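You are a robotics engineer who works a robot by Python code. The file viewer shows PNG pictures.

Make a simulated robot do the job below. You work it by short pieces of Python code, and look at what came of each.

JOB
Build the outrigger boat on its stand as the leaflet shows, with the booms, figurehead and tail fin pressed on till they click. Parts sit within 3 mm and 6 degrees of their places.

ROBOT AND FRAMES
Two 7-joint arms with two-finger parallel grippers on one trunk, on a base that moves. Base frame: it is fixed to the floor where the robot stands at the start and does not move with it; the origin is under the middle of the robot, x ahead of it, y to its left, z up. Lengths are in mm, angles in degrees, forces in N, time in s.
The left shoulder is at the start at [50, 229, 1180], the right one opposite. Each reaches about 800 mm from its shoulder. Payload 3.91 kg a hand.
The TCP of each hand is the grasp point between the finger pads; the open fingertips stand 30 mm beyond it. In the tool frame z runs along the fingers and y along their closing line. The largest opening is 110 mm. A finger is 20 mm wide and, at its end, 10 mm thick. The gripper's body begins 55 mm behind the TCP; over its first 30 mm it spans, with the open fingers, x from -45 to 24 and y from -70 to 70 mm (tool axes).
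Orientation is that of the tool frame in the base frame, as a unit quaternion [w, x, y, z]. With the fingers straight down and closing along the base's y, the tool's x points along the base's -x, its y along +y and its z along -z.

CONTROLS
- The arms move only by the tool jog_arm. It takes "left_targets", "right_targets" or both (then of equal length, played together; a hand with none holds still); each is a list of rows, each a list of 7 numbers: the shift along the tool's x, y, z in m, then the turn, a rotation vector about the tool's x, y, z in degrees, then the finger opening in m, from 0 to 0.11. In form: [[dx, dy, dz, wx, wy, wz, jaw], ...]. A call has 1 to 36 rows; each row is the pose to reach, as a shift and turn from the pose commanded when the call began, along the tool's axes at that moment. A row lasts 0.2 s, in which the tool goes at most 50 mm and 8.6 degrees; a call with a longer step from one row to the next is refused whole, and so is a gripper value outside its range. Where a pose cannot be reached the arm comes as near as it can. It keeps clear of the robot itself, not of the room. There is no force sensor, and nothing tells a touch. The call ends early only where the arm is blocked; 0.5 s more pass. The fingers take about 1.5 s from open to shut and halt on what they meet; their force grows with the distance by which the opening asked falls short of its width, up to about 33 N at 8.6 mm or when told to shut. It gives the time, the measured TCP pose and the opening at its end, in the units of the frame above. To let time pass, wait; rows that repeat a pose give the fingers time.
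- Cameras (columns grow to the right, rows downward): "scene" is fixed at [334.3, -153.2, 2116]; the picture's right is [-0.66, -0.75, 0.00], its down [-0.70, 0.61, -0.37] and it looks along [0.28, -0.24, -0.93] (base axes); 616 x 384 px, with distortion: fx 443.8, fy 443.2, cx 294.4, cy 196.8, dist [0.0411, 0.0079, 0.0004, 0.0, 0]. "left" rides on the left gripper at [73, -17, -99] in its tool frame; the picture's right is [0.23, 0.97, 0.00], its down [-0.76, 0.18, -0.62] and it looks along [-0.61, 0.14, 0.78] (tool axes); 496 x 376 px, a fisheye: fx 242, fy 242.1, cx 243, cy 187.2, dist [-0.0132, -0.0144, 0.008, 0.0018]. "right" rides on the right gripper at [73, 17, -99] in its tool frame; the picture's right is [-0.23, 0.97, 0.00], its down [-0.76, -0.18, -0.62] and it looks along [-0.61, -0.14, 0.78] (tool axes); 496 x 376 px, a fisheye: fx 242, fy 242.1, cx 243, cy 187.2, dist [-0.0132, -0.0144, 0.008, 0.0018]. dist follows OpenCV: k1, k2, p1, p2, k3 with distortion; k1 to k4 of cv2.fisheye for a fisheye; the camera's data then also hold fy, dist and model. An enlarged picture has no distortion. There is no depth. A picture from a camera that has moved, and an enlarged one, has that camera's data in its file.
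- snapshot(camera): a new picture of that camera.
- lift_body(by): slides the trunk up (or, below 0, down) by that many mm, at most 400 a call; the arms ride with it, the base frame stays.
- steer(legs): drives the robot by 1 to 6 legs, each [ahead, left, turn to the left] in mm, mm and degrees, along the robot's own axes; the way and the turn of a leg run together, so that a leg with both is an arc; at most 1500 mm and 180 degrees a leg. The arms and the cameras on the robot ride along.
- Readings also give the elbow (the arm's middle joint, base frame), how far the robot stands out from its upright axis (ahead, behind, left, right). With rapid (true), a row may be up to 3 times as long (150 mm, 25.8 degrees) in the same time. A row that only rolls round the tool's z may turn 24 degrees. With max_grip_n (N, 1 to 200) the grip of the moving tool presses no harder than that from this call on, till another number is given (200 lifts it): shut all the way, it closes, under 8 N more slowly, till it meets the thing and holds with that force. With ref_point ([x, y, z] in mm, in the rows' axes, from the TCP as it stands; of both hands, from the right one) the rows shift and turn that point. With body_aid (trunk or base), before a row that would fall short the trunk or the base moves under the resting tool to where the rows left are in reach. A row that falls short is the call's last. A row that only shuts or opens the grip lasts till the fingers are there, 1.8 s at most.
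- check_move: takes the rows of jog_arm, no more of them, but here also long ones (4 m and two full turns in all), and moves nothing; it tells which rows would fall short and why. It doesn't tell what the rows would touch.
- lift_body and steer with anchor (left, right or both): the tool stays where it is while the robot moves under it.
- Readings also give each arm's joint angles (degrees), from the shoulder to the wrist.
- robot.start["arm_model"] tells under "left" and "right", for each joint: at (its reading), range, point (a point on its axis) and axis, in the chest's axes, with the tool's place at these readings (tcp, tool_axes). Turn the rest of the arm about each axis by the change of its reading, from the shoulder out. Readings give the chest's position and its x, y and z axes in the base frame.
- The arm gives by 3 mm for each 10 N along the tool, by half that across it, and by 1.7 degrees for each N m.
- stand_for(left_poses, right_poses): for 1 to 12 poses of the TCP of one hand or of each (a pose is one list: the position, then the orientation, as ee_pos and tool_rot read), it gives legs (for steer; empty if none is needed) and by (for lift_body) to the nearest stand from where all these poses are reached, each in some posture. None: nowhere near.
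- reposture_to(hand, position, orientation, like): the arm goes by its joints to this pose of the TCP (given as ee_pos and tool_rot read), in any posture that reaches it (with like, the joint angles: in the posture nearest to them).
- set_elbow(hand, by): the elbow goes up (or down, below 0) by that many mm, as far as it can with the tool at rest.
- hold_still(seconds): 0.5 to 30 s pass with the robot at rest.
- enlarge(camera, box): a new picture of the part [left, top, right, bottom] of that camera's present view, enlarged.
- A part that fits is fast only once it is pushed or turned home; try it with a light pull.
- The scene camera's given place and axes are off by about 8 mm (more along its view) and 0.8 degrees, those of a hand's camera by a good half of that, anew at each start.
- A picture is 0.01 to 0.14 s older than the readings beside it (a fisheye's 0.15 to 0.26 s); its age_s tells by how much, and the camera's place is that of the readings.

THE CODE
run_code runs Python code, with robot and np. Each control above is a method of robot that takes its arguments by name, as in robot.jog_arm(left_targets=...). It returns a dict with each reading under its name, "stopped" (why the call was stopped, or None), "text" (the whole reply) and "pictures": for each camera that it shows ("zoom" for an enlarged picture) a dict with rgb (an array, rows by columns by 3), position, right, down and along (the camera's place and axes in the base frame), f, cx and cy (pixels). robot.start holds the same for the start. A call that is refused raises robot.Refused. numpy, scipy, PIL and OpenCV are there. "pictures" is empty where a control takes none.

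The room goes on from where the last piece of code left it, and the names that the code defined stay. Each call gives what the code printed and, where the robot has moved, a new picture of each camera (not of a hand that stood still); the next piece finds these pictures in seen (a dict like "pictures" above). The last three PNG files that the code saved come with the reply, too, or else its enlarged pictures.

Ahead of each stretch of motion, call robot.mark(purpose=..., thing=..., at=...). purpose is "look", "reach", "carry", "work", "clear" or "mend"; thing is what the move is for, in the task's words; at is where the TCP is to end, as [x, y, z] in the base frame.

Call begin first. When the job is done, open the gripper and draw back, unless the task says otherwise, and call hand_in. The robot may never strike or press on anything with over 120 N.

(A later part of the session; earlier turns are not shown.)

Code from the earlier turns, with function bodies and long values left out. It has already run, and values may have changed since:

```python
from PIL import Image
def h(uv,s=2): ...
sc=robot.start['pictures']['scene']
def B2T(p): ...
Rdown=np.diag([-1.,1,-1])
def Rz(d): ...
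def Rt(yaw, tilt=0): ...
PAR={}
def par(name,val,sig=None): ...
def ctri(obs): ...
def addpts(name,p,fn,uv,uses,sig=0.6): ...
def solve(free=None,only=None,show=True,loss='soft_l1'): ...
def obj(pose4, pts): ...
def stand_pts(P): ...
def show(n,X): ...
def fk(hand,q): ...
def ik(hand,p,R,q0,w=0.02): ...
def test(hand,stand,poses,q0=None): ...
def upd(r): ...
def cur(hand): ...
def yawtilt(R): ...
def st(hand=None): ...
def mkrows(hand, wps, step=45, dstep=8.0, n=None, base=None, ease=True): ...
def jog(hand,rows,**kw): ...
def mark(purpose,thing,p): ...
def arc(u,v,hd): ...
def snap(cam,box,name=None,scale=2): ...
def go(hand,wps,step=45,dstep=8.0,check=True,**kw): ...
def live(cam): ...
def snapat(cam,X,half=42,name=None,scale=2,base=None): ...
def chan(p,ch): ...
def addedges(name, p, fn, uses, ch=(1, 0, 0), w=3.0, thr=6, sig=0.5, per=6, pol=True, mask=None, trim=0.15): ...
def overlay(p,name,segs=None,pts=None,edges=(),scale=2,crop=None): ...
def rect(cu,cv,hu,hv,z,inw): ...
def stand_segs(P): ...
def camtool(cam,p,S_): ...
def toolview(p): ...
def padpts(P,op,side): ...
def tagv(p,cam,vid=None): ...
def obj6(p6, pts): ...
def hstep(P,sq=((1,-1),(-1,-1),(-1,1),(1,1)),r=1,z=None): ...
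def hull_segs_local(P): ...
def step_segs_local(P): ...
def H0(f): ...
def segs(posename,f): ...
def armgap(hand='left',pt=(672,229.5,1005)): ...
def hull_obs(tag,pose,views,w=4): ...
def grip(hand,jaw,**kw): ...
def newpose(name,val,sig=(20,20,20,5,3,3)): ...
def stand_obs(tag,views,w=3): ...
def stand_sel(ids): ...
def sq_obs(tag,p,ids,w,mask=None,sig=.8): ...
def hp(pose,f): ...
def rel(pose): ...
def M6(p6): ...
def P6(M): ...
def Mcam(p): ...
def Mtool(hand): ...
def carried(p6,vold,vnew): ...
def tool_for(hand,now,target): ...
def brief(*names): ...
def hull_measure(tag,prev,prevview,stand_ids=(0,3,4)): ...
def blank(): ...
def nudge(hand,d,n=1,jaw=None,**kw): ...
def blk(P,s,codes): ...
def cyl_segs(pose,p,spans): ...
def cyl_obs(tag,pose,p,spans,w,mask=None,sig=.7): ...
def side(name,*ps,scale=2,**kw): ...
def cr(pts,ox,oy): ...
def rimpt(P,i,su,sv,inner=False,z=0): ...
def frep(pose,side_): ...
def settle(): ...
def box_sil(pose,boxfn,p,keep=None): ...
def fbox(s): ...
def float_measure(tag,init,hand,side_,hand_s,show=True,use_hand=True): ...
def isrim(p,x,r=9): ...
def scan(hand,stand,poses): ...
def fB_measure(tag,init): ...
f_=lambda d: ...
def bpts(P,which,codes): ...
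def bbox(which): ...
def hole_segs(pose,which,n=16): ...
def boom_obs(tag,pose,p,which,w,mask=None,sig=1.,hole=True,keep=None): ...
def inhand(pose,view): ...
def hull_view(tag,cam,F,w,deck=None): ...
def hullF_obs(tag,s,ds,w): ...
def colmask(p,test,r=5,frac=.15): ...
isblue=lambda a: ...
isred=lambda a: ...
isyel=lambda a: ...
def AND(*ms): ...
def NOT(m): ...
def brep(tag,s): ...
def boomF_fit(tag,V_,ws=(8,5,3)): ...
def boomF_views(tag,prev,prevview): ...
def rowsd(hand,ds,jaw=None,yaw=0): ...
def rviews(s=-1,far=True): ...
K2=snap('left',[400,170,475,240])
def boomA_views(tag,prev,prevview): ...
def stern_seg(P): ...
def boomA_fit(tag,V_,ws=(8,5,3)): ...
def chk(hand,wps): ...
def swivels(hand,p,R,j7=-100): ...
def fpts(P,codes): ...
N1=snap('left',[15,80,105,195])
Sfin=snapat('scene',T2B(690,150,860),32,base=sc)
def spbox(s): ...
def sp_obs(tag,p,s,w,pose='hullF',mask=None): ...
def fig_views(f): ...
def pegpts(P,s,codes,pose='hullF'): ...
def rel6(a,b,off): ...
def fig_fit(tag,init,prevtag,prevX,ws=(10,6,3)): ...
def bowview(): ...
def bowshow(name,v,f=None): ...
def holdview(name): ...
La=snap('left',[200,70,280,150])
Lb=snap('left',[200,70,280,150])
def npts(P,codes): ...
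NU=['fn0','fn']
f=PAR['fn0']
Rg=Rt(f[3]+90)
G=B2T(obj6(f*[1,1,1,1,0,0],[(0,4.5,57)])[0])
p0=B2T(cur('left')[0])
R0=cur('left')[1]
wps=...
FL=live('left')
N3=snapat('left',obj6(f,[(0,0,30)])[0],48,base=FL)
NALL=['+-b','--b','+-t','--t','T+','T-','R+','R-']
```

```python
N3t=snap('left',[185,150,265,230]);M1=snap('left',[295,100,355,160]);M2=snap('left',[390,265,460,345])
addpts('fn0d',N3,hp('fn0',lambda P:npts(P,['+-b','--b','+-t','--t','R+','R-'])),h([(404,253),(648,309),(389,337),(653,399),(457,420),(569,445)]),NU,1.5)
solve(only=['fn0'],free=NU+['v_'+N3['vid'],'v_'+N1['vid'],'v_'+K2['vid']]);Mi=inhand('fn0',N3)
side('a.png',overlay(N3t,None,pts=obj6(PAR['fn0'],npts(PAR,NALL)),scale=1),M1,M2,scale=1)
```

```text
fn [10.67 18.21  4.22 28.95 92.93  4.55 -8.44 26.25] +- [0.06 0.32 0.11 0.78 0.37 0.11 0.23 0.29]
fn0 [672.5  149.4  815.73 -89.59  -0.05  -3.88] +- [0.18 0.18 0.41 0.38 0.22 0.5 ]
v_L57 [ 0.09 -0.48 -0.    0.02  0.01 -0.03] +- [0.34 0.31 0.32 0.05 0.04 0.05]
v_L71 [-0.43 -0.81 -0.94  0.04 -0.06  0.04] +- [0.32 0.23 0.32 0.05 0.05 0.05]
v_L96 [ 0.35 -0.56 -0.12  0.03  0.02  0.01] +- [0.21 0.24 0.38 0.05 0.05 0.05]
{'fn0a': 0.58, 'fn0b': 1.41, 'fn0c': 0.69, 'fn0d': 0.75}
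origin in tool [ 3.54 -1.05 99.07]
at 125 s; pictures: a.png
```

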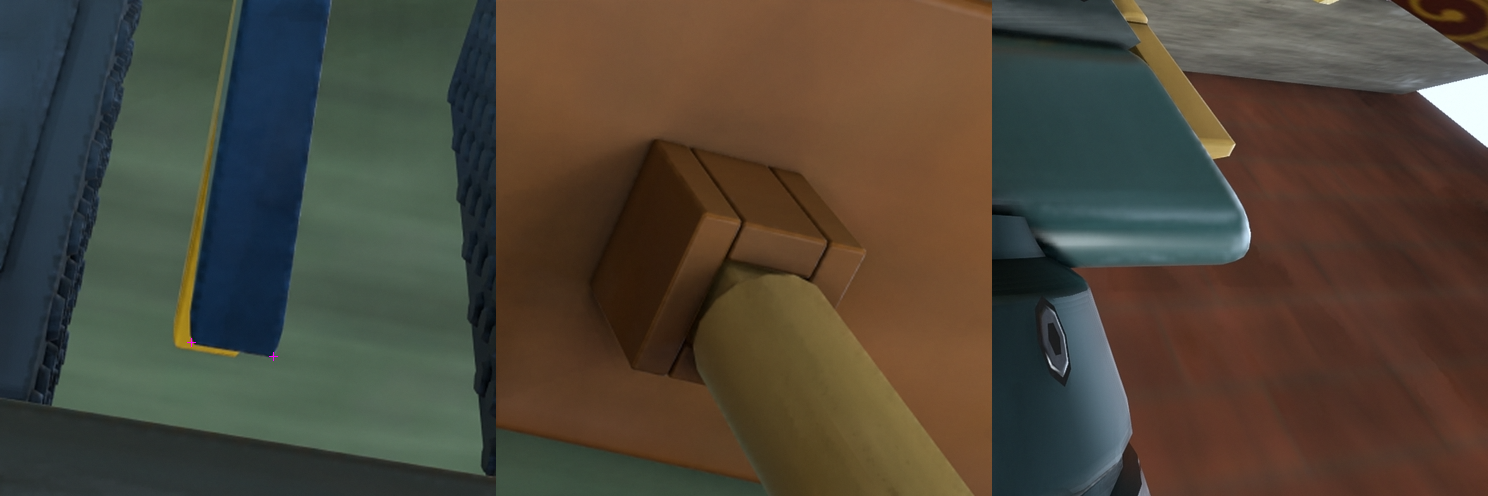

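```python
f=PAR['fn0'].copy();f[4]=0;Mf=M6(f);Rg=Mf[:3,:3]@Rz(90)@Rdown;G=B2T(obj6(f,[(0,4.5,57.8)])[0]);print(G,yawtilt(Rg))
r=go('left',[(G+[1,0,18],Rg,28),(G,Rg,24)],step=25)
r=grip('left',0)
N4=snap('left',[190,75,290,175]);N4t=snap('left',[180,160,270,250])
side('a.png',overlay(N4,None,pts=obj6(PAR['fn0'],npts(PAR,NALL))),overlay(N4t,None,pts=obj6(PAR['fn0'],npts(PAR,NALL)),scale=1))
```

```text
[680.9  149.46 873.09] (np.float64(0.40847187454339007), array([-3.88, -0.03]))
left [680.84 148.54 873.  ] yaw 0.55 lean [-3.91  0.24] open 24.2 q [  66.  111.  -97.  133. -102.   66. -131.] elbow [ 509.  338. 1203.]
chest [ 314.44 -149.86 1168.2 ] head -25.9 t 126.4
left [681.3  148.74 873.2 ] yaw 0.64 lean [-4.15 -0.28] open 9.3 q [  66.  111.  -97.  132. -101.   65. -131.] elbow [ 511.  342. 1203.]
chest [ 314.35 -149.9  1168.2 ] head -25.9 t 126.9
at 127 s; pictures: scene, left, a.png
```

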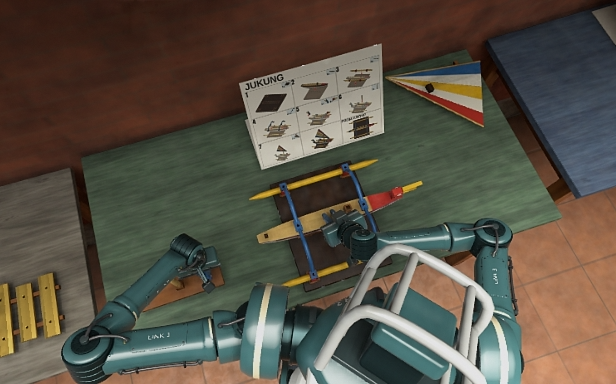

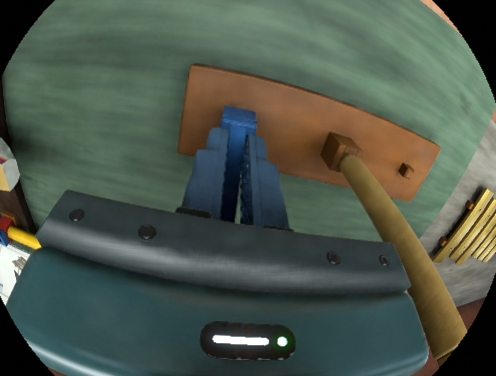

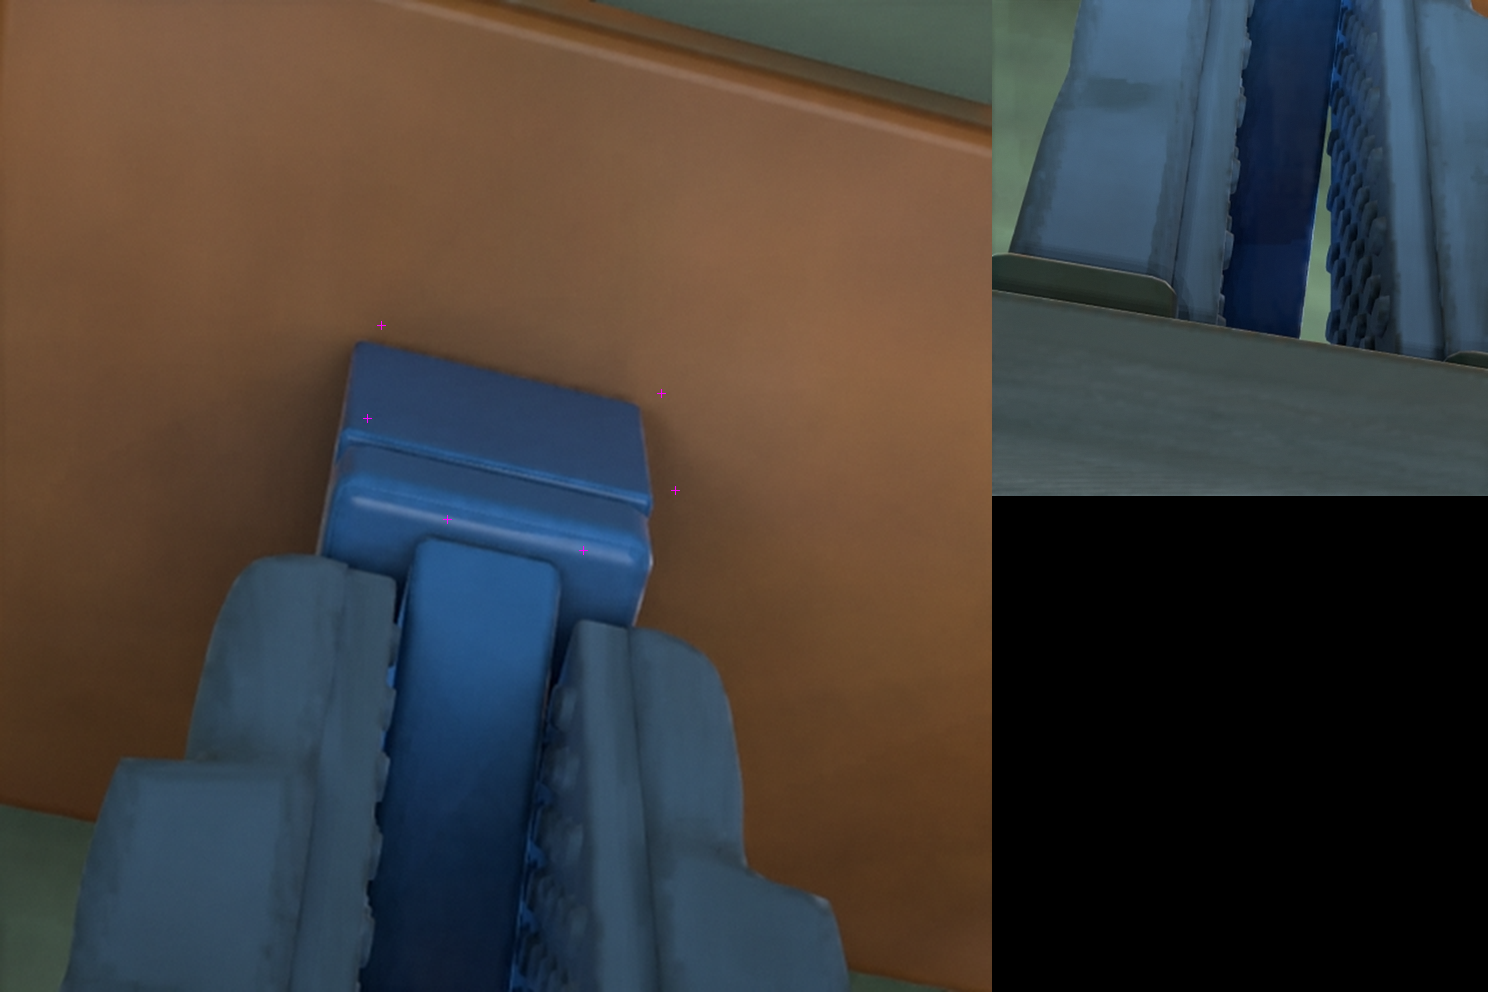

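```python
pegS=rel6('fn0','hullF',(0,195.2,0));print(pegS)
p0=B2T(cur('left')[0]);Rg=cur('left')[1];Tt=np.array([pegS[0],pegS[1]+4,pegS[2]+57.5+21.5])
mark('carry','tail fin',Tt)
wps=[(p0+[1.3,0,20],Rg),((690,128,935),Rt(4,-2)),((706,50,972),Rt(45)),(Tt+[0,8,18],Rt(87)),(Tt,Rt(90.3))]
r=go('left',wps);settle();st();print(armgap())
def fin_views(f):
    FL=live('left');FR=live('right')
    return dict(L=snap('left',[190,75,290,175]),Lw=snap('left',[170,0,340,130]),R=snapat('right',obj6(f,[(0,0,5)])[0],25,base=FR),S=snapat('scene',obj6(f,[(0,10,10)])[0],32,base=sc))
newpose('fn1',pegS+[0,0,21.5,0,0,0],(5,5,5,2,1,1.5));Y=fin_views(PAR['fn1'])
side('a.png',overlay(Y['L'],None,np.r_[segs('hullF',hull_segs_local)(PAR)[12:],box_sil('hullF',spbox(1),Y['L'])(PAR)],obj6(PAR['fn1'],npts(PAR,NALL[:4]))),overlay(Y['R'],None,box_sil('hullF',spbox(1),Y['R'])(PAR),obj6(PAR['fn1'],npts(PAR,['--b','+-b','-+b','--t','+-t','-+t']))))
side('b.png',overlay(Y['Lw'],None,scale=1),overlay(Y['S'],None,scale=1))
```

```text
[717.85 -43.09 877.51   0.32   0.01  -0.05]
left [716.24 -38.13 955.6 ] yaw 89.96 lean [0.38 0.16] open 9.2 q [ 73.  75. -78. 135. -97.  90.  -4.] elbow [ 675.  261. 1147.]
chest [ 314.19 -149.53 1172.3 ] head -25.9 t 130.3
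left [716.2  -38.03 955.8 ] yaw 89.80 lean [0.38 0.16] open 9.2 q [ 73.  75. -78. 136. -97.  90.  -5.] elbow [ 675.  261. 1147.]
right [ 703.99 -234.52  906.4 ] yaw 9.89 lean [38.54  6.88] open 14.7 q [  68.   13.  -96.  115. -155.   74. -106.] elbow [ 497. -546. 1056.]
chest [ 314.23 -149.62 1172.3 ] head -25.9 t 130.8
145
at 131 s; pictures: scene, left, a.png, b.png
```

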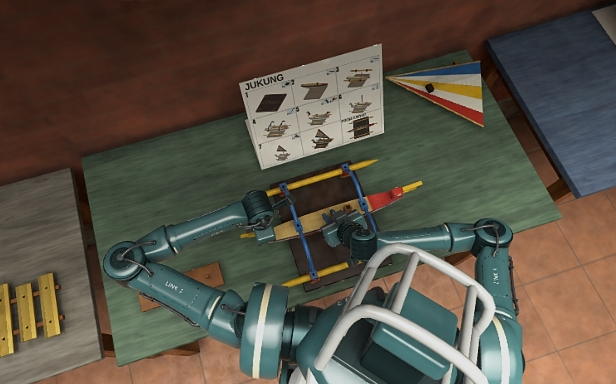

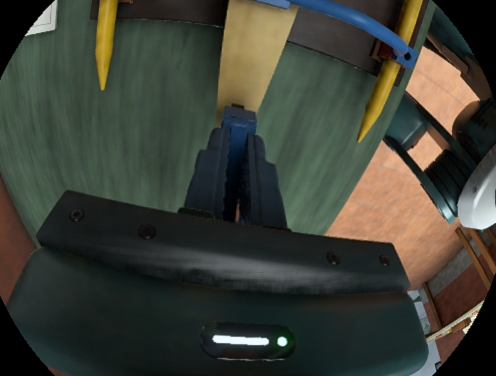

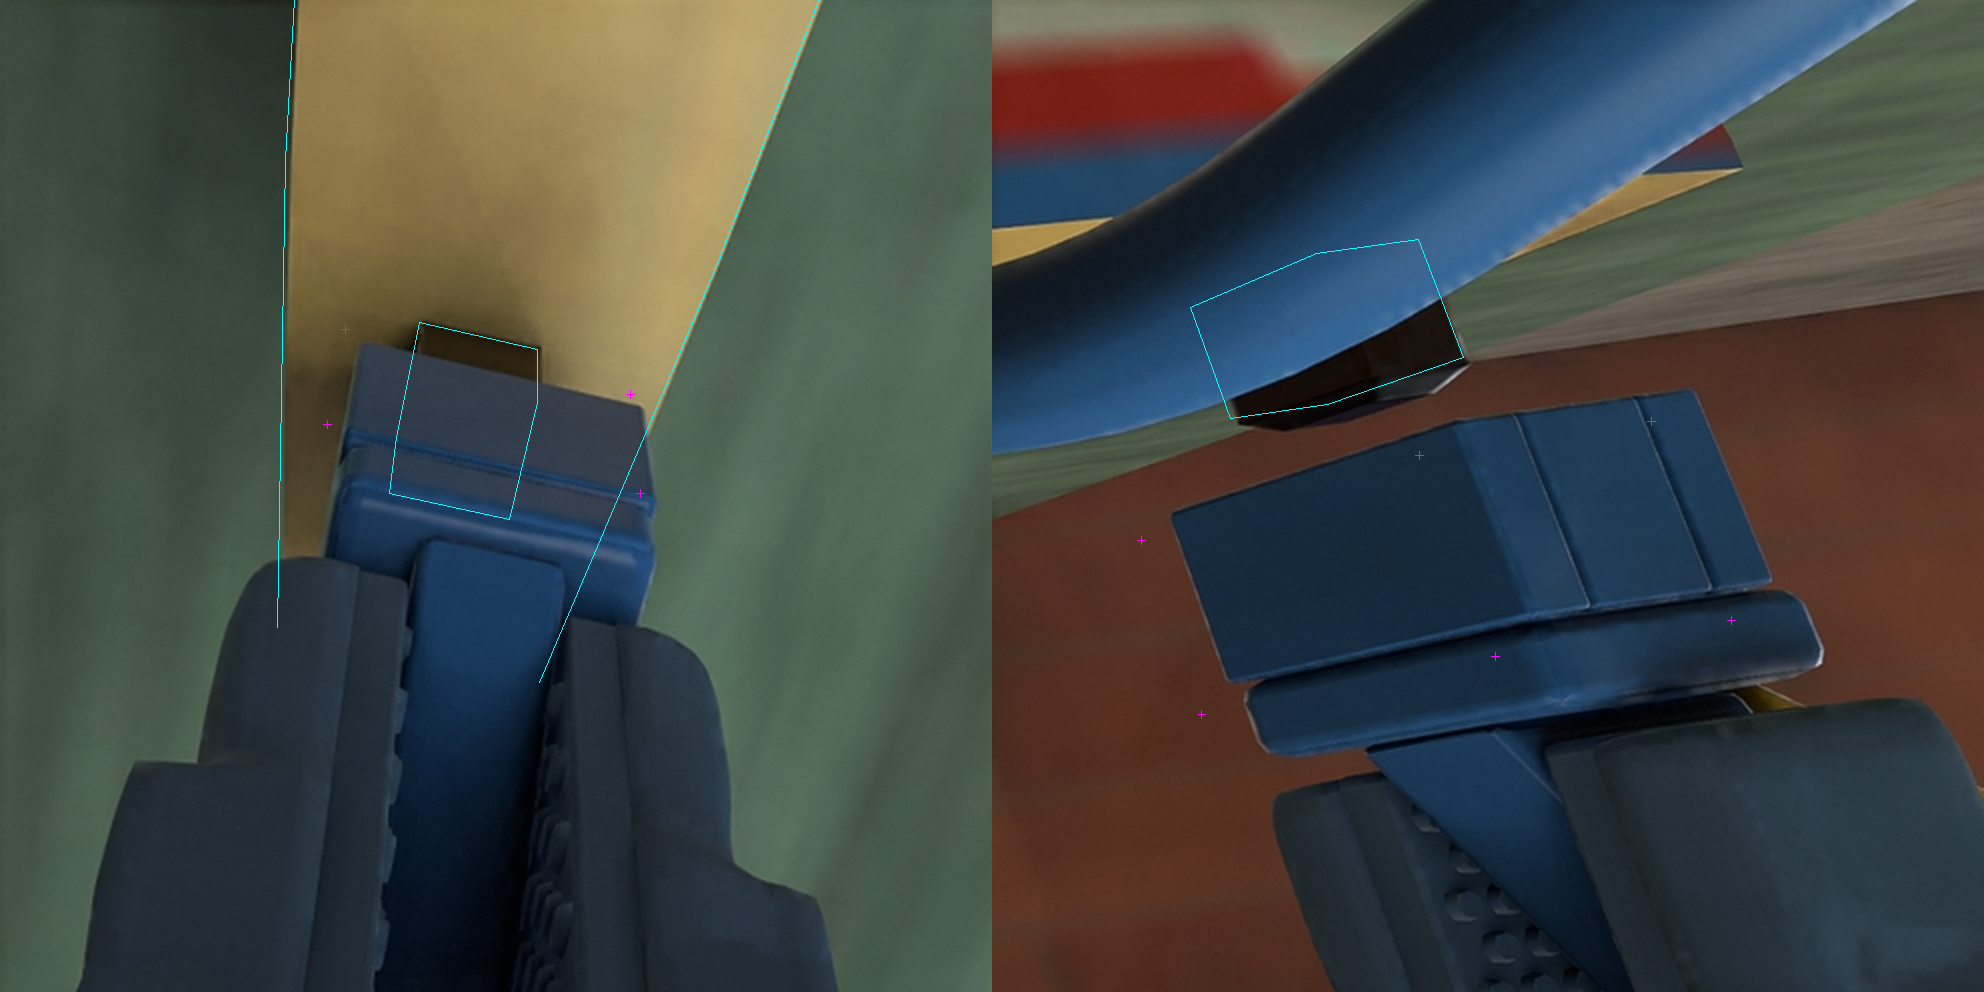

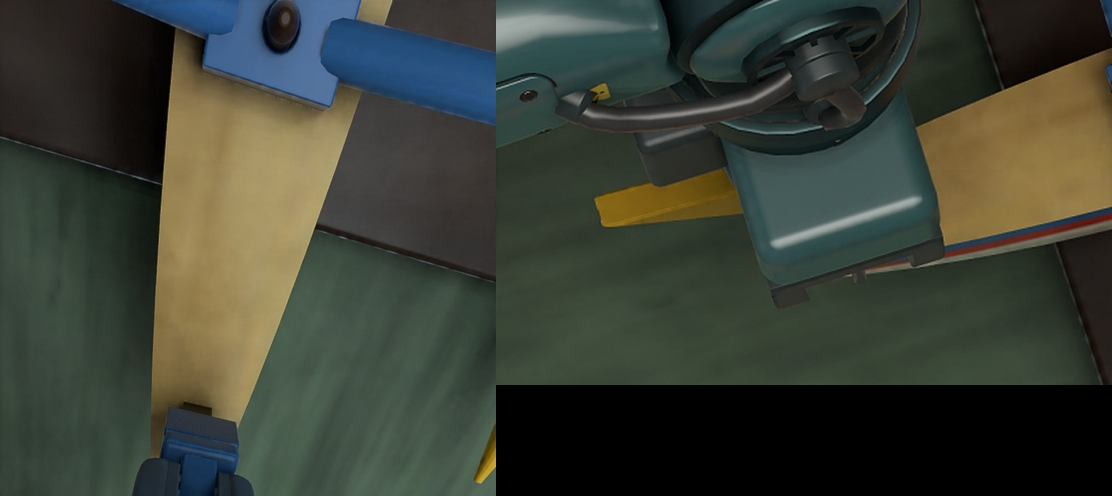

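```python
NU=['fn1','fn']
LP4=h([(360,341),(645,408),(343,436),(657,506)])
addpts('fn1a',Y['L'],hp('fn1',lambda P:npts(P,NALL[:4])),LP4,NU,1.2)
addpts('fn1p',Y['L'],lambda P:pegpts(P,1,['+-b','--b']),h([(421,323),(541,350)]),['hullF','sp'],1.2)
addpts('fn1b',Y['R'],hp('fn1',lambda P:npts(P,['+-b','--b','-+b','+-t','--t','-+t'])),h([(178,516),(463,421),(703,389),(237,682),(537,613),(782,582)]),NU,1.5)
addpts('fn1q',Y['R'],lambda P:pegpts(P,1,['-+t','+-t']),h([(479,364),(243,425)]),['hullF','sp'],2)
addpts('fn1r',Y['R'],hp('hullF',lambda P:np.array([(-12.15,220,0)])),h([(751,169)]),['hullF'],1.5)
fr=['fn1','v_'+Y['L']['vid'],'v_'+Y['R']['vid']]
for w in (5,3):
    addedges('fn1d',Y['Lw'],segs('hullF',hull_segs_local),['hullF','hw'],w=w,sig=.7,per=8,mask=lambda x:110<x[1]<410)
    solve(only=['fn1'],free=fr,show=w==3)
print(PAR['fn1']-pegS);inhand('fn1',Y['L'])
now=PAR['fn1'].copy();now[4]*=.5
tg=pegS+[0,0,16,0,0,0];tg[4:]=0
r=go('left',[tool_for('left',now,tg)],step=4);settle()
Y2=fin_views(tg);newpose('fn2',carried(PAR['fn1'],Y['L'],Y2['L']),(2,2,2,.4,.4,.4))
side('a.png',overlay(Y2['L'],None,np.r_[segs('hullF',hull_segs_local)(PAR)[12:],box_sil('hullF',spbox(1),Y2['L'])(PAR)],obj6(PAR['fn2'],npts(PAR,NALL[:4])),crop=(200,150,800,750)),overlay(Y2['R'],None,box_sil('hullF',spbox(1),Y2['R'])(PAR),obj6(PAR['fn2'],npts(PAR,['--b','+-b','-+b','--t','+-t','-+t'])),crop=(100,150,900,750)))
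print(PAR['fn2']-pegS)
```

```text
fn1 [716.44 -41.32 896.31   0.58   0.05   0.24] +- [0.13 0.18 0.22 0.35 0.38 0.42]
v_L100 [-0.11 -0.01  0.17  0.   -0.02  0.01] +- [0.15 0.18 0.32 0.05 0.05 0.04]
v_R100 [-0.18 -0.23  0.21  0.01 -0.02 -0.01] +- [0.32 0.24 0.27 0.05 0.04 0.05]
{'fn1a': 1.33, 'fn1p': 0.45, 'fn1b': 1.3, 'fn1q': 0.47, 'fn1r': 0.13, 'fn1d': 0.2}
[-1.42  1.77 18.8   0.27  0.04  0.29]
origin in tool [ 3.1   0.17 59.5 ]
left [717.03 -38.98 951.9 ] yaw 89.80 lean [0.38 0.16] open 9.2 q [ 73.  75. -78. 135. -97.  90.  -4.] elbow [ 676.  254. 1148.]
chest [ 314.33 -149.58 1172.3 ] head -25.9 t 131.9
[-1.23  0.83 15.01  0.35  0.11  0.21]
at 132 s; pictures: scene, left, a.png
```

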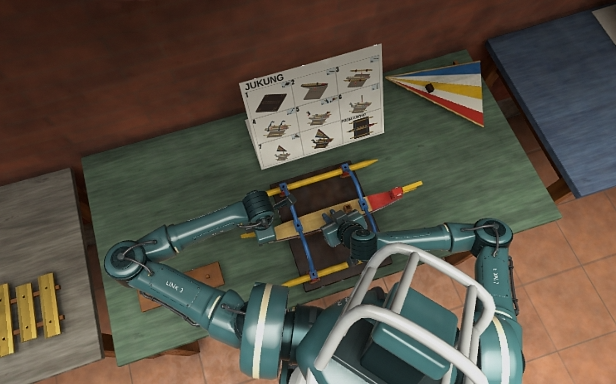

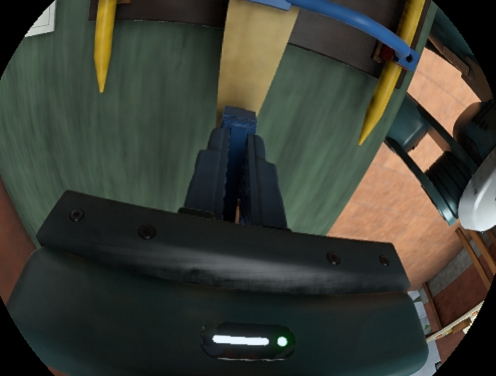

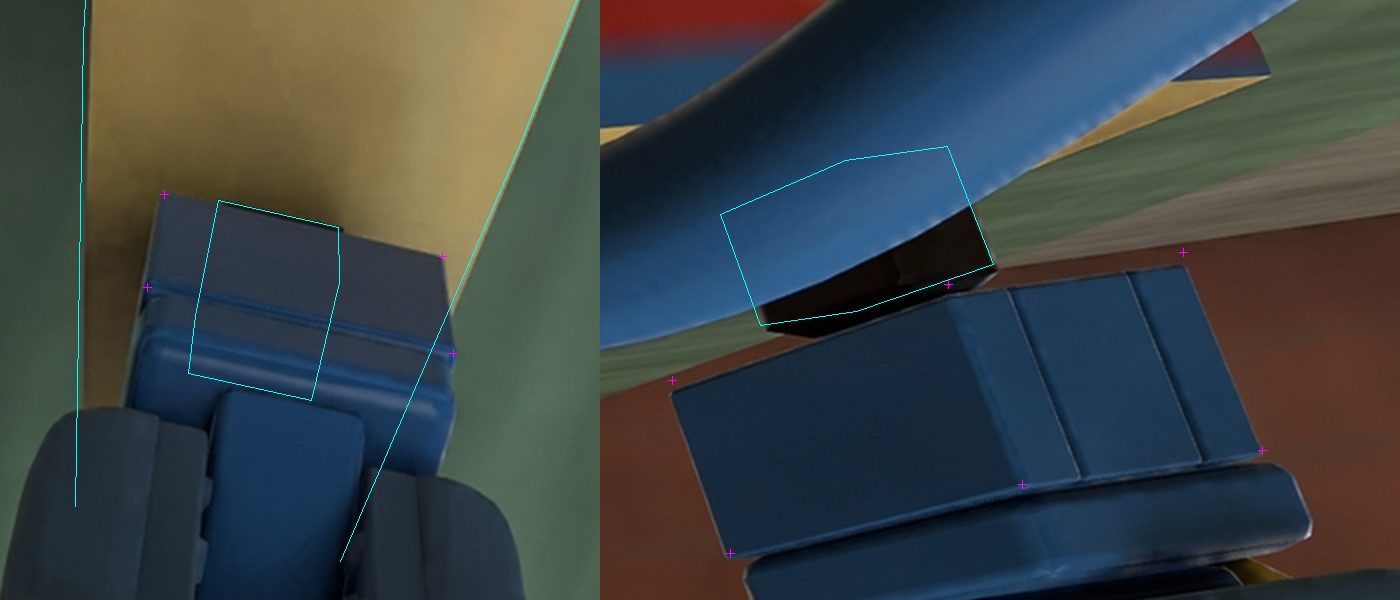

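```python
r=jog('left',rowsd('left',[(.9,-.6,-1),(.9,-.6,-4.5),(.9,-.6,-8)]));settle();st()
def fin_show(tag):
    Yn=fin_views(tg);newpose(tag,carried(PAR['fn1'],Y['L'],Yn['L']),(2,2,2,.4,.4,.4));print(PAR[tag]-pegS)
    FR=live('right');k=snap('right',[60,0,380,110])
    side('a.png',overlay(Yn['L'],None,segs('hullF',hull_segs_local)(PAR)[12:],obj6(np.r_[pegS[:4],0,0],npts(PAR,NALL[:4])),crop=(200,150,800,750)),overlay(Yn['R'],None,None,obj6(np.r_[pegS[:4],0,0],npts(PAR,['--b','+-b','-+b','--t','+-t','-+t'])),crop=(100,100,900,700)))
    overlay(k,'b.png',np.array([obj(PAR['stand'],[(-16,-100,6.7),(-16,100,6.7)]),obj(PAR['stand'],[(-21.6,-105,0),(-21.6,105,0)])]),scale=2,crop=(100,480,992,746))
    return Yn
Y3=fin_show('fn3')
```

```text
left [716.96 -40.86 943.8 ] yaw 89.80 lean [0.38 0.16] open 9.2 q [ 72.  75. -79. 135. -99.  89.  -4.] elbow [ 673.  258. 1144.]
right [ 703.99 -234.52  906.4 ] yaw 9.89 lean [38.54  6.88] open 14.7 q [  68.   13.  -96.  115. -155.   74. -106.] elbow [ 497. -546. 1056.]
chest [ 314.33 -149.58 1172.3 ] head -25.9 t 134.0
[-1.92 -0.05  6.97  0.4   0.05  0.24]
at 134 s; pictures: scene, left, a.png, b.png
```

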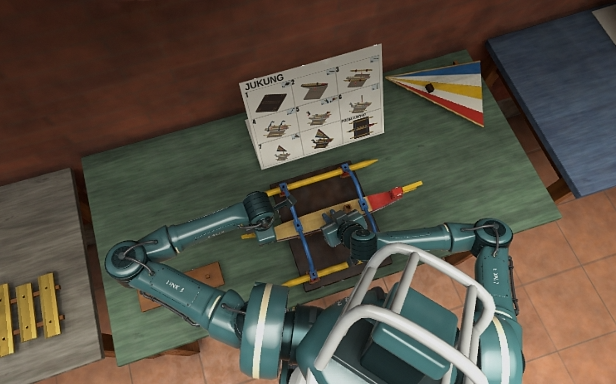

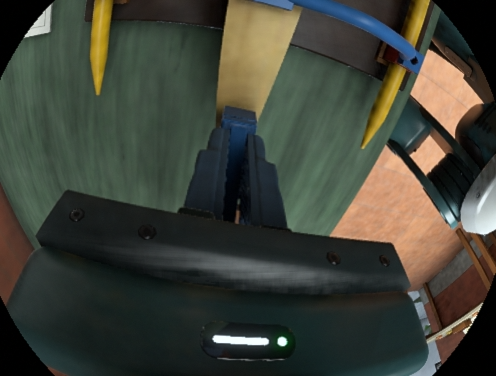

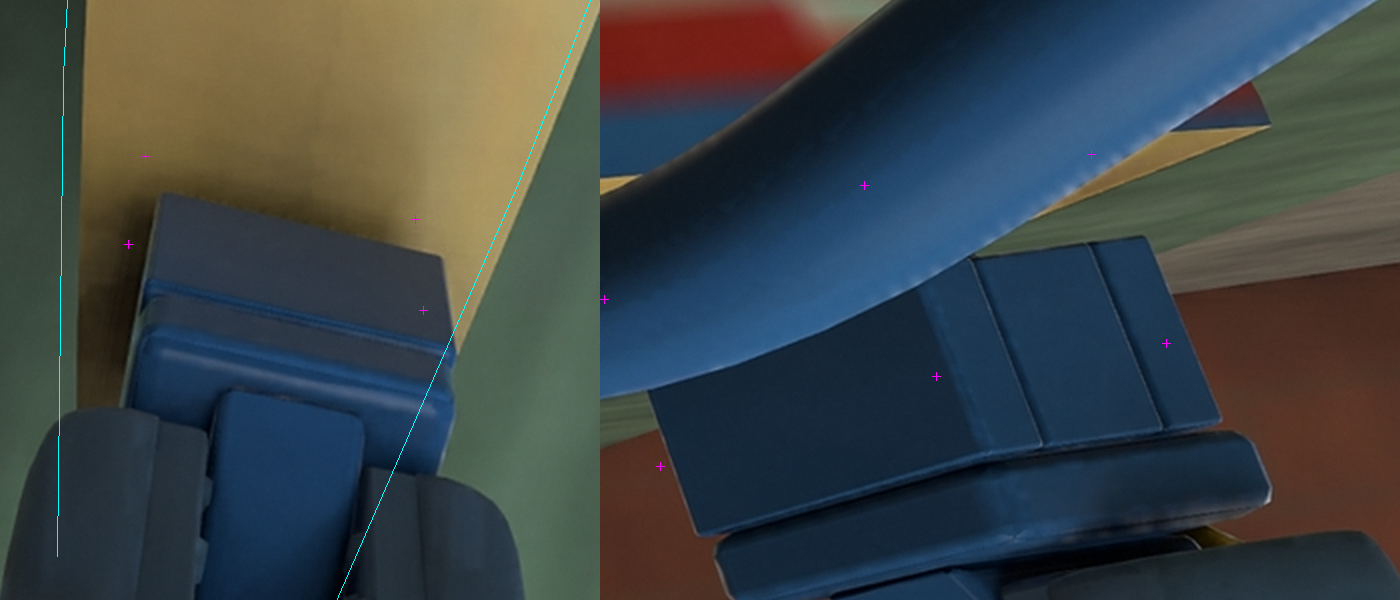

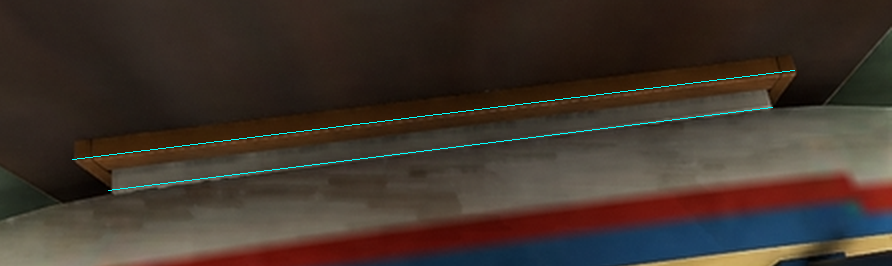

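```python
mark('work','tail fin',(717.5,-40.5,936.5))
r=jog('left',rowsd('left',[(0,0,-3),(0,0,-6),(0,0,-9),(0,0,-12),(0,0,-14.5)]));settle();st()
Y4=fin_show('fn4')
```

```text
left [717.52 -41.17 936.4 ] yaw 89.80 lean [0.32 0.06] open 9.2 q [  70.   74.  -80.  134. -100.   88.   -5.] elbow [ 675.  257. 1141.]
right [ 703.8 -234.6  906.4] yaw 9.80 lean [38.64  6.76] open 14.7 q [  68.   13.  -96.  115. -155.   74. -106.] elbow [ 497. -546. 1056.]
chest [ 313.09 -149.99 1173.4 ] head -25.9 t 135.6
[-0.29 -0.37 -0.8   0.36  0.08  0.25]
at 136 s; pictures: scene, left, a.png, b.png
```

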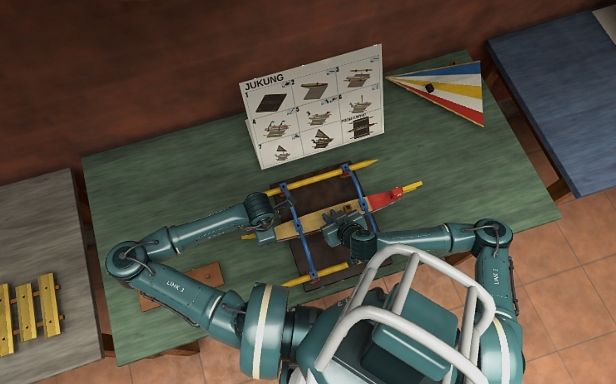

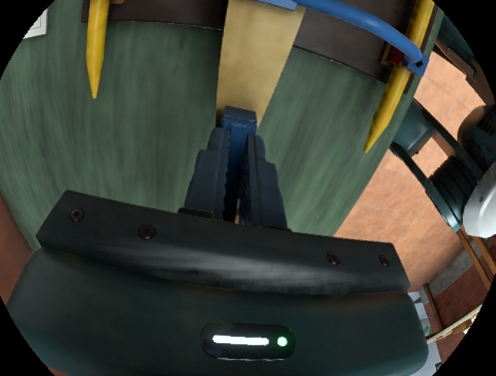

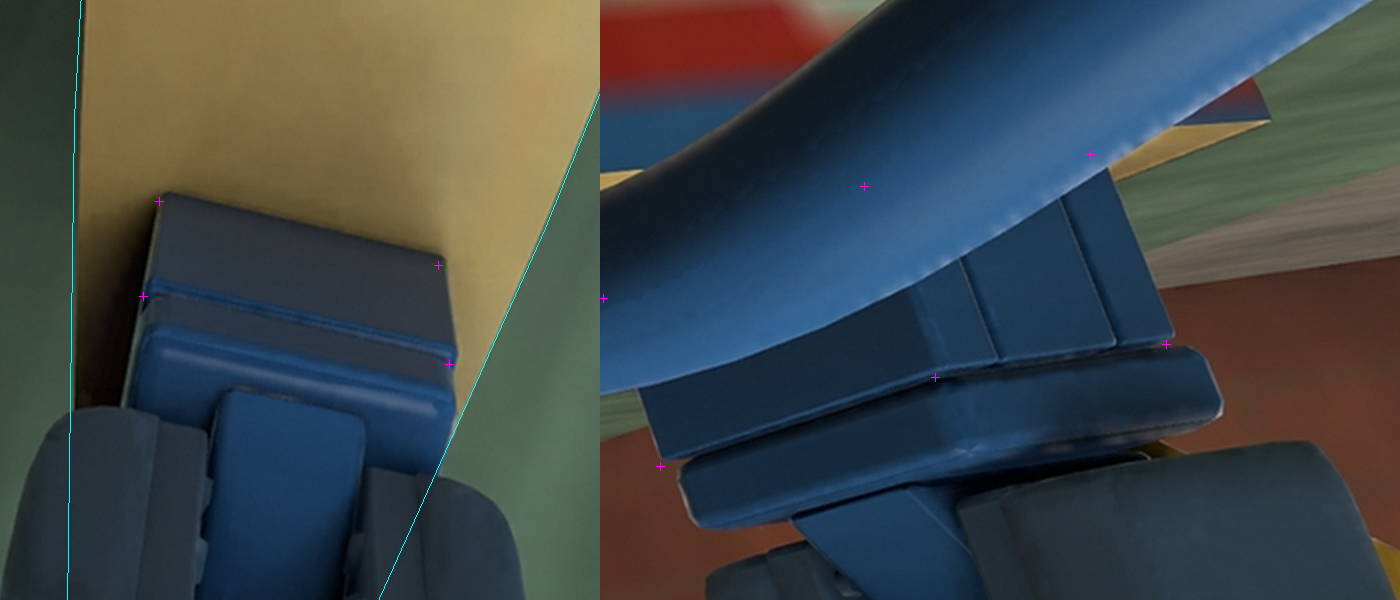

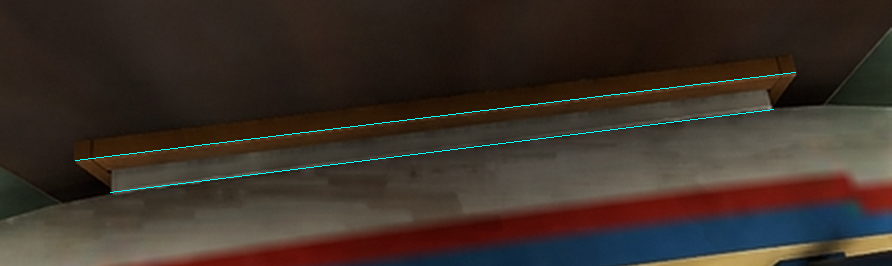

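```python
import inspect
st()
```

```text
left [717.52 -41.17 936.4 ] yaw 89.80 lean [0.32 0.06] open 9.2 q [  70.   74.  -80.  134. -100.   88.   -5.] elbow [ 675.  257. 1141.]
right [ 703.8 -234.6  906.4] yaw 9.80 lean [38.64  6.76] open 14.7 q [  68.   13.  -96.  115. -155.   74. -106.] elbow [ 497. -546. 1056.]
chest [ 313.09 -149.99 1173.4 ] head -25.9 t 135.6
at 136 s; pictures: none, as the robot has not moved
```

```python
a=snap('left',[190,75,290,175]); ra=snap('right',[60,0,380,110])
mark('work','tail fin',(717.5,-41.2,941))
jog('left',rowsd('left',[(0,0,5),(0,0,10.5)]));settle();st('left')
b=snap('left',[190,75,290,175]); rb=snap('right',[60,0,380,110])
side('a.png',a,b,scale=1);side('b.png',ra,rb,scale=1)
```

```text
left [717.01 -40.73 940.5 ] yaw 89.80 lean [0.29 0.22] open 9.2 q [ 71.  74. -79. 135. -99.  88.  -4.] elbow [ 675.  257. 1140.]
chest [ 314.19 -150.29 1172.4 ] head -25.9 t 137.0
at 137 s; pictures: scene, left, a.png, b.png
```

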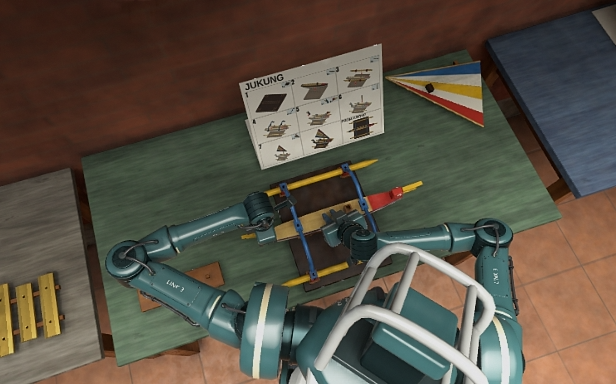

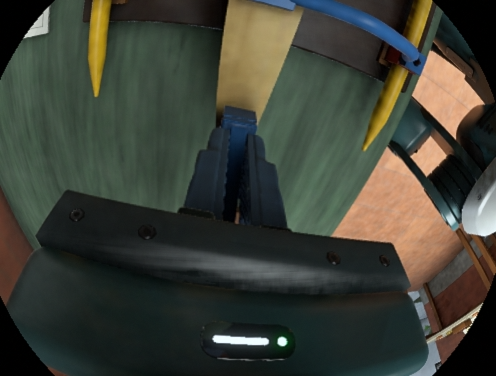

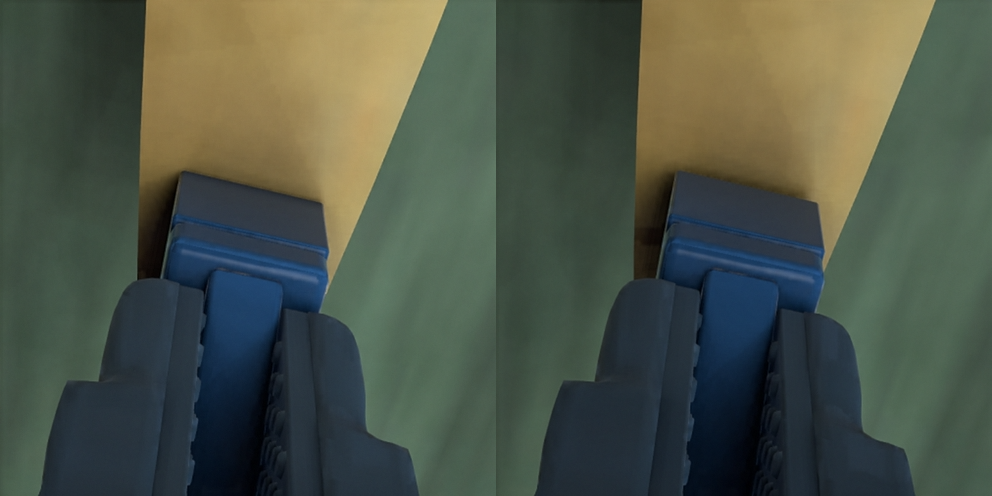

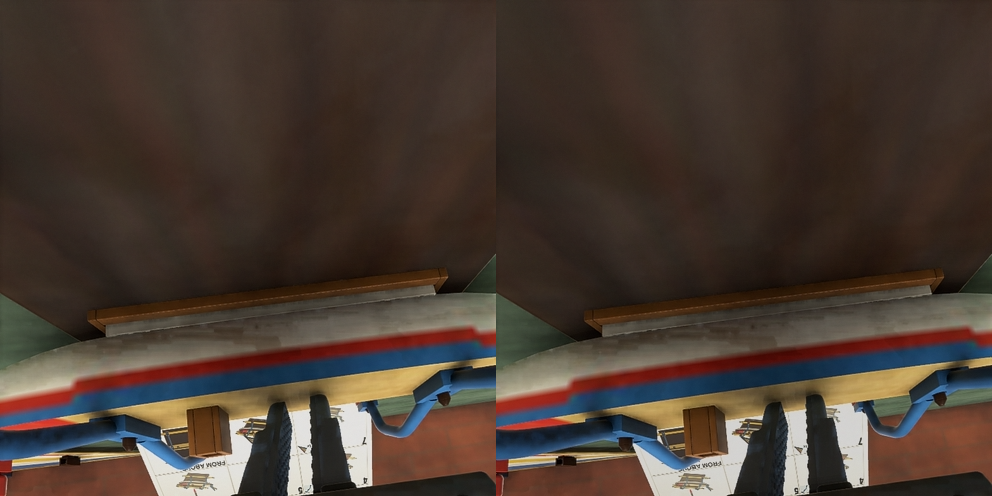

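```python
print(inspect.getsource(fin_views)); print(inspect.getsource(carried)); print(pegS, PAR['fn1'], [k for k in PAR if k.startswith('fn')])
for k in PAR:
    if k.startswith('fn'): print(k,PAR[k]-pegS)
Yn=fin_show('fnP')
a2=a;b2=b
A=Image.fromarray(a['rgb']).resize((992,992),Image.LANCZOS).crop((200,280,760,640));B=Image.fromarray(b['rgb']).resize((992,992),Image.LANCZOS).crop((200,280,760,640))
side('b.png',A,B)
```

```text
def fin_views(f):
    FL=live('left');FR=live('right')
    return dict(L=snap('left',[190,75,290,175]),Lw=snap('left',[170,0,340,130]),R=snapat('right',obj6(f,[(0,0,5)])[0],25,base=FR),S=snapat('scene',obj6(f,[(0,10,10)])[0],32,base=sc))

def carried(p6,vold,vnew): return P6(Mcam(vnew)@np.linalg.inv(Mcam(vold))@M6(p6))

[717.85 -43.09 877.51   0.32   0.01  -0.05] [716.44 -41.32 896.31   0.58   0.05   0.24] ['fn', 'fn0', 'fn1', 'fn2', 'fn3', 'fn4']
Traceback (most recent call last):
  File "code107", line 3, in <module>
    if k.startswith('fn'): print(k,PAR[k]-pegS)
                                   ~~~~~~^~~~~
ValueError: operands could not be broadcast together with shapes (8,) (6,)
at 137 s; pictures: none, as the robot has not moved
```

```python
for k in ['fn0','fn1','fn2','fn3','fn4']: print(k,PAR[k]-pegS)
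Yn=fin_show('fnP')
A=Image.fromarray(a['rgb']).resize((992,992),Image.LANCZOS).crop((200,280,760,640));B=Image.fromarray(b['rgb']).resize((992,992),Image.LANCZOS).crop((200,280,760,640))
side('b.png',A,B)
```

```text
fn0 [-45.35 192.49 -61.78 -89.91  -0.06  -3.83]
fn1 [-1.42  1.77 18.8   0.27  0.04  0.29]
fn2 [-1.23  0.83 15.01  0.35  0.11  0.21]
fn3 [-1.92 -0.05  6.97  0.4   0.05  0.24]
fn4 [-0.29 -0.37 -0.8   0.36  0.08  0.25]
[-0.84 -0.15  4.12  0.41  0.08  0.27]
at 137 s; pictures: a.png, b.png
```

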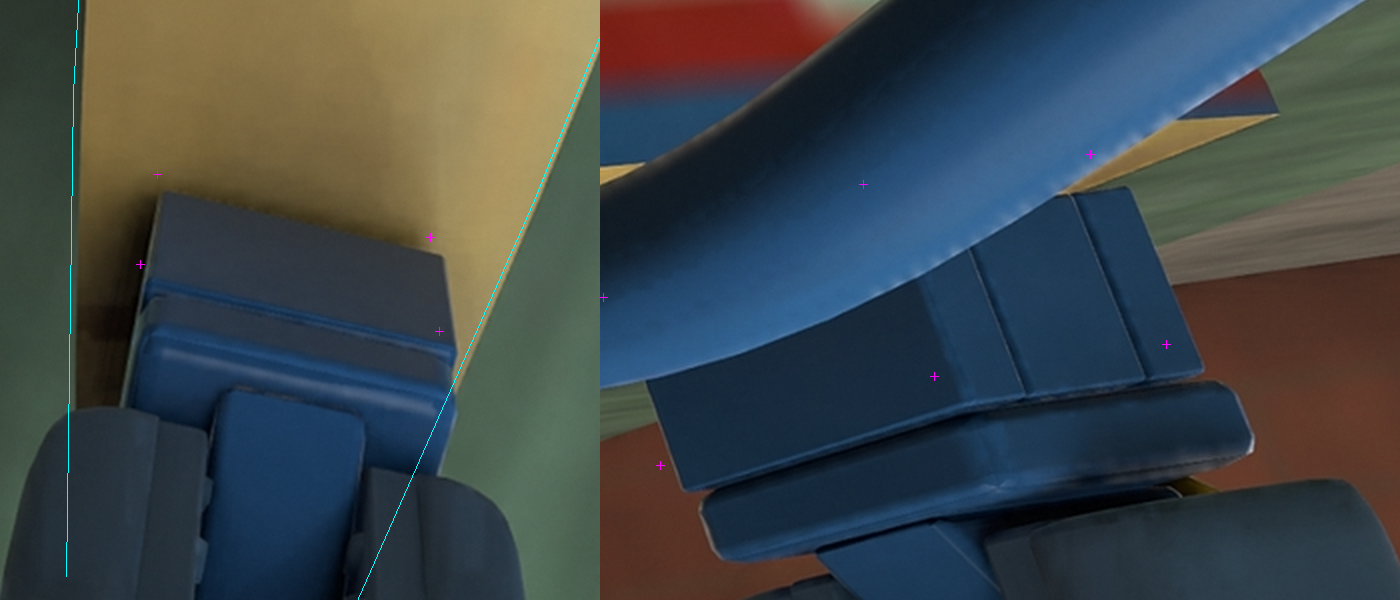

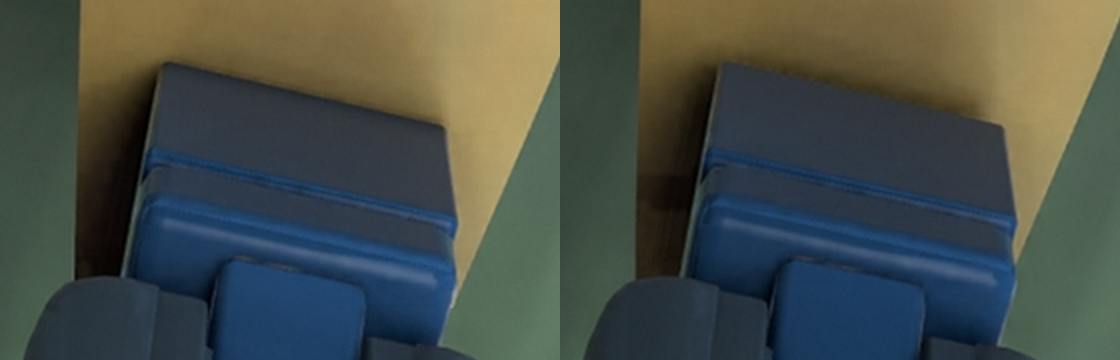

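```python
mark('mend','tail fin',(717.5,-41.2,955))
jog('left',rowsd('left',[(0,0,7),(0,0,14)]));settle();st()
Yn=fin_show('fnQ')
```

```text
left [717.43 -40.44 954.8 ] yaw 89.80 lean [0.32 0.06] open 9.2 q [ 72.  74. -78. 135. -97.  90.  -4.] elbow [ 672.  258. 1146.]
right [ 703.84 -234.69  906.4 ] yaw 9.75 lean [38.54  6.84] open 14.7 q [  68.   13.  -96.  115. -155.   74. -106.] elbow [ 497. -546. 1056.]
chest [ 314.19 -150.29 1172.4 ] head -25.9 t 138.2
[-0.06 -0.21 17.93  0.39 -0.01  0.25]
at 138 s; pictures: scene, left, a.png, b.png
```

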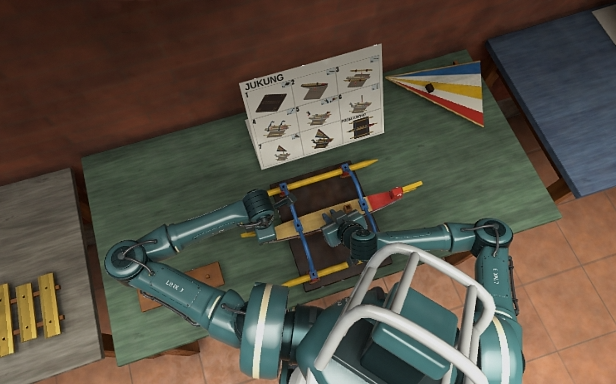

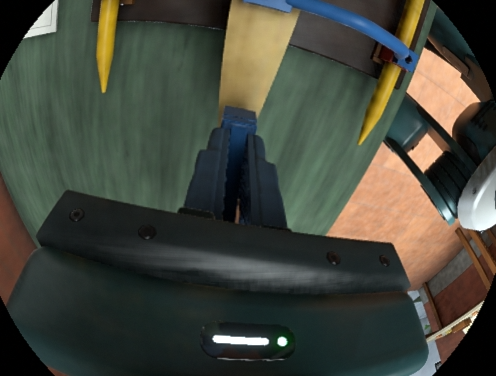

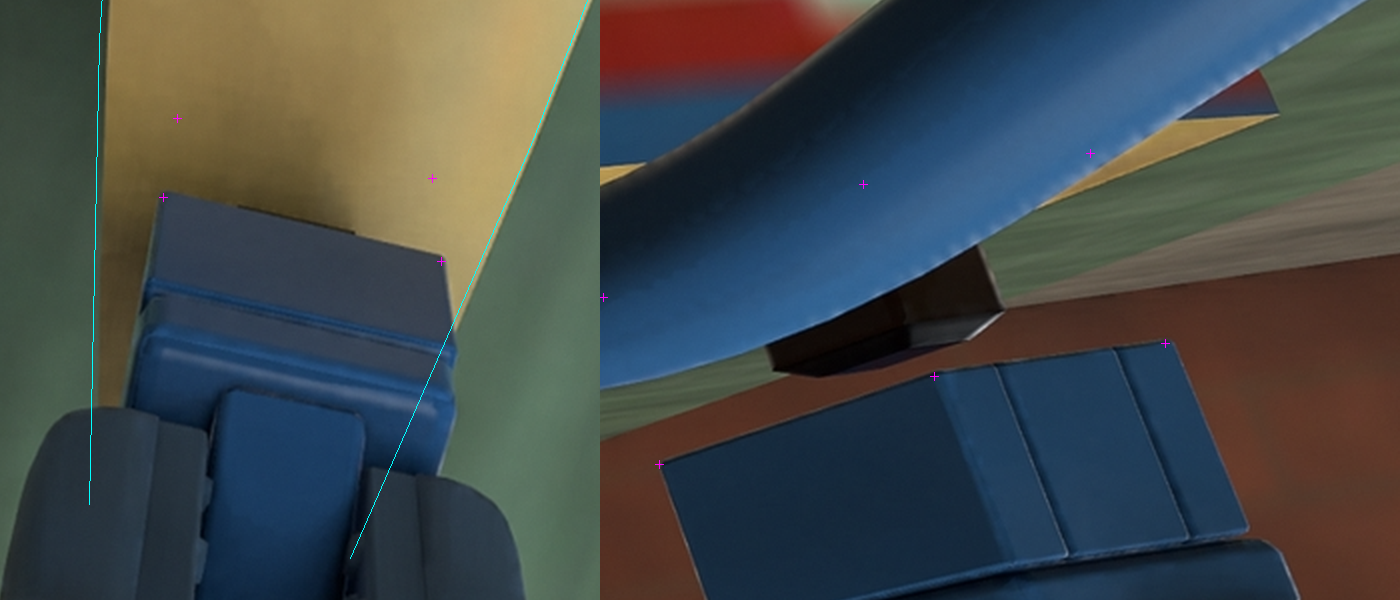

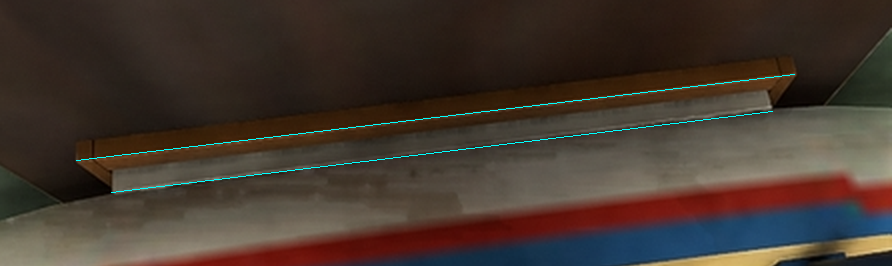

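```python
mark('mend','tail fin',(717.5,-41.0,936))
L=rowsd('left',[(0,0,-4),(0,0,-10),(0,0,-16),(0,0,-22),(0,0,-27)])
Rr=rowsd('right',[(0.3,0,-1),(0.6,0.1,-2.1),(0.9,0.2,-3.1),(0.9,0.2,-3.1),(0.9,0.2,-3.1)])
r=upd(robot.jog_arm(left_targets=L,right_targets=Rr));print(r['stopped']);settle();st()
Yn=fin_show('fnR');a=Yn['L'];aR=Yn['R']
```

```text
None
left [717.66 -39.7  935.6 ] yaw 89.80 lean [0.44 0.25] open 9.2 q [  70.   74.  -79.  134. -100.   88.   -5.] elbow [ 675.  254. 1145.]
right [ 703.89 -234.56  906.4 ] yaw 9.95 lean [38.64  6.8 ] open 15.1 q [  68.   13.  -96.  115. -155.   74. -106.] elbow [ 493. -547. 1058.]
chest [ 311.84 -149.87 1173.1 ] head -25.9 t 140.0
[-0.73  0.2  -0.71  0.41 -0.03  0.43]
at 140 s; pictures: scene, left, a.png, b.png
```

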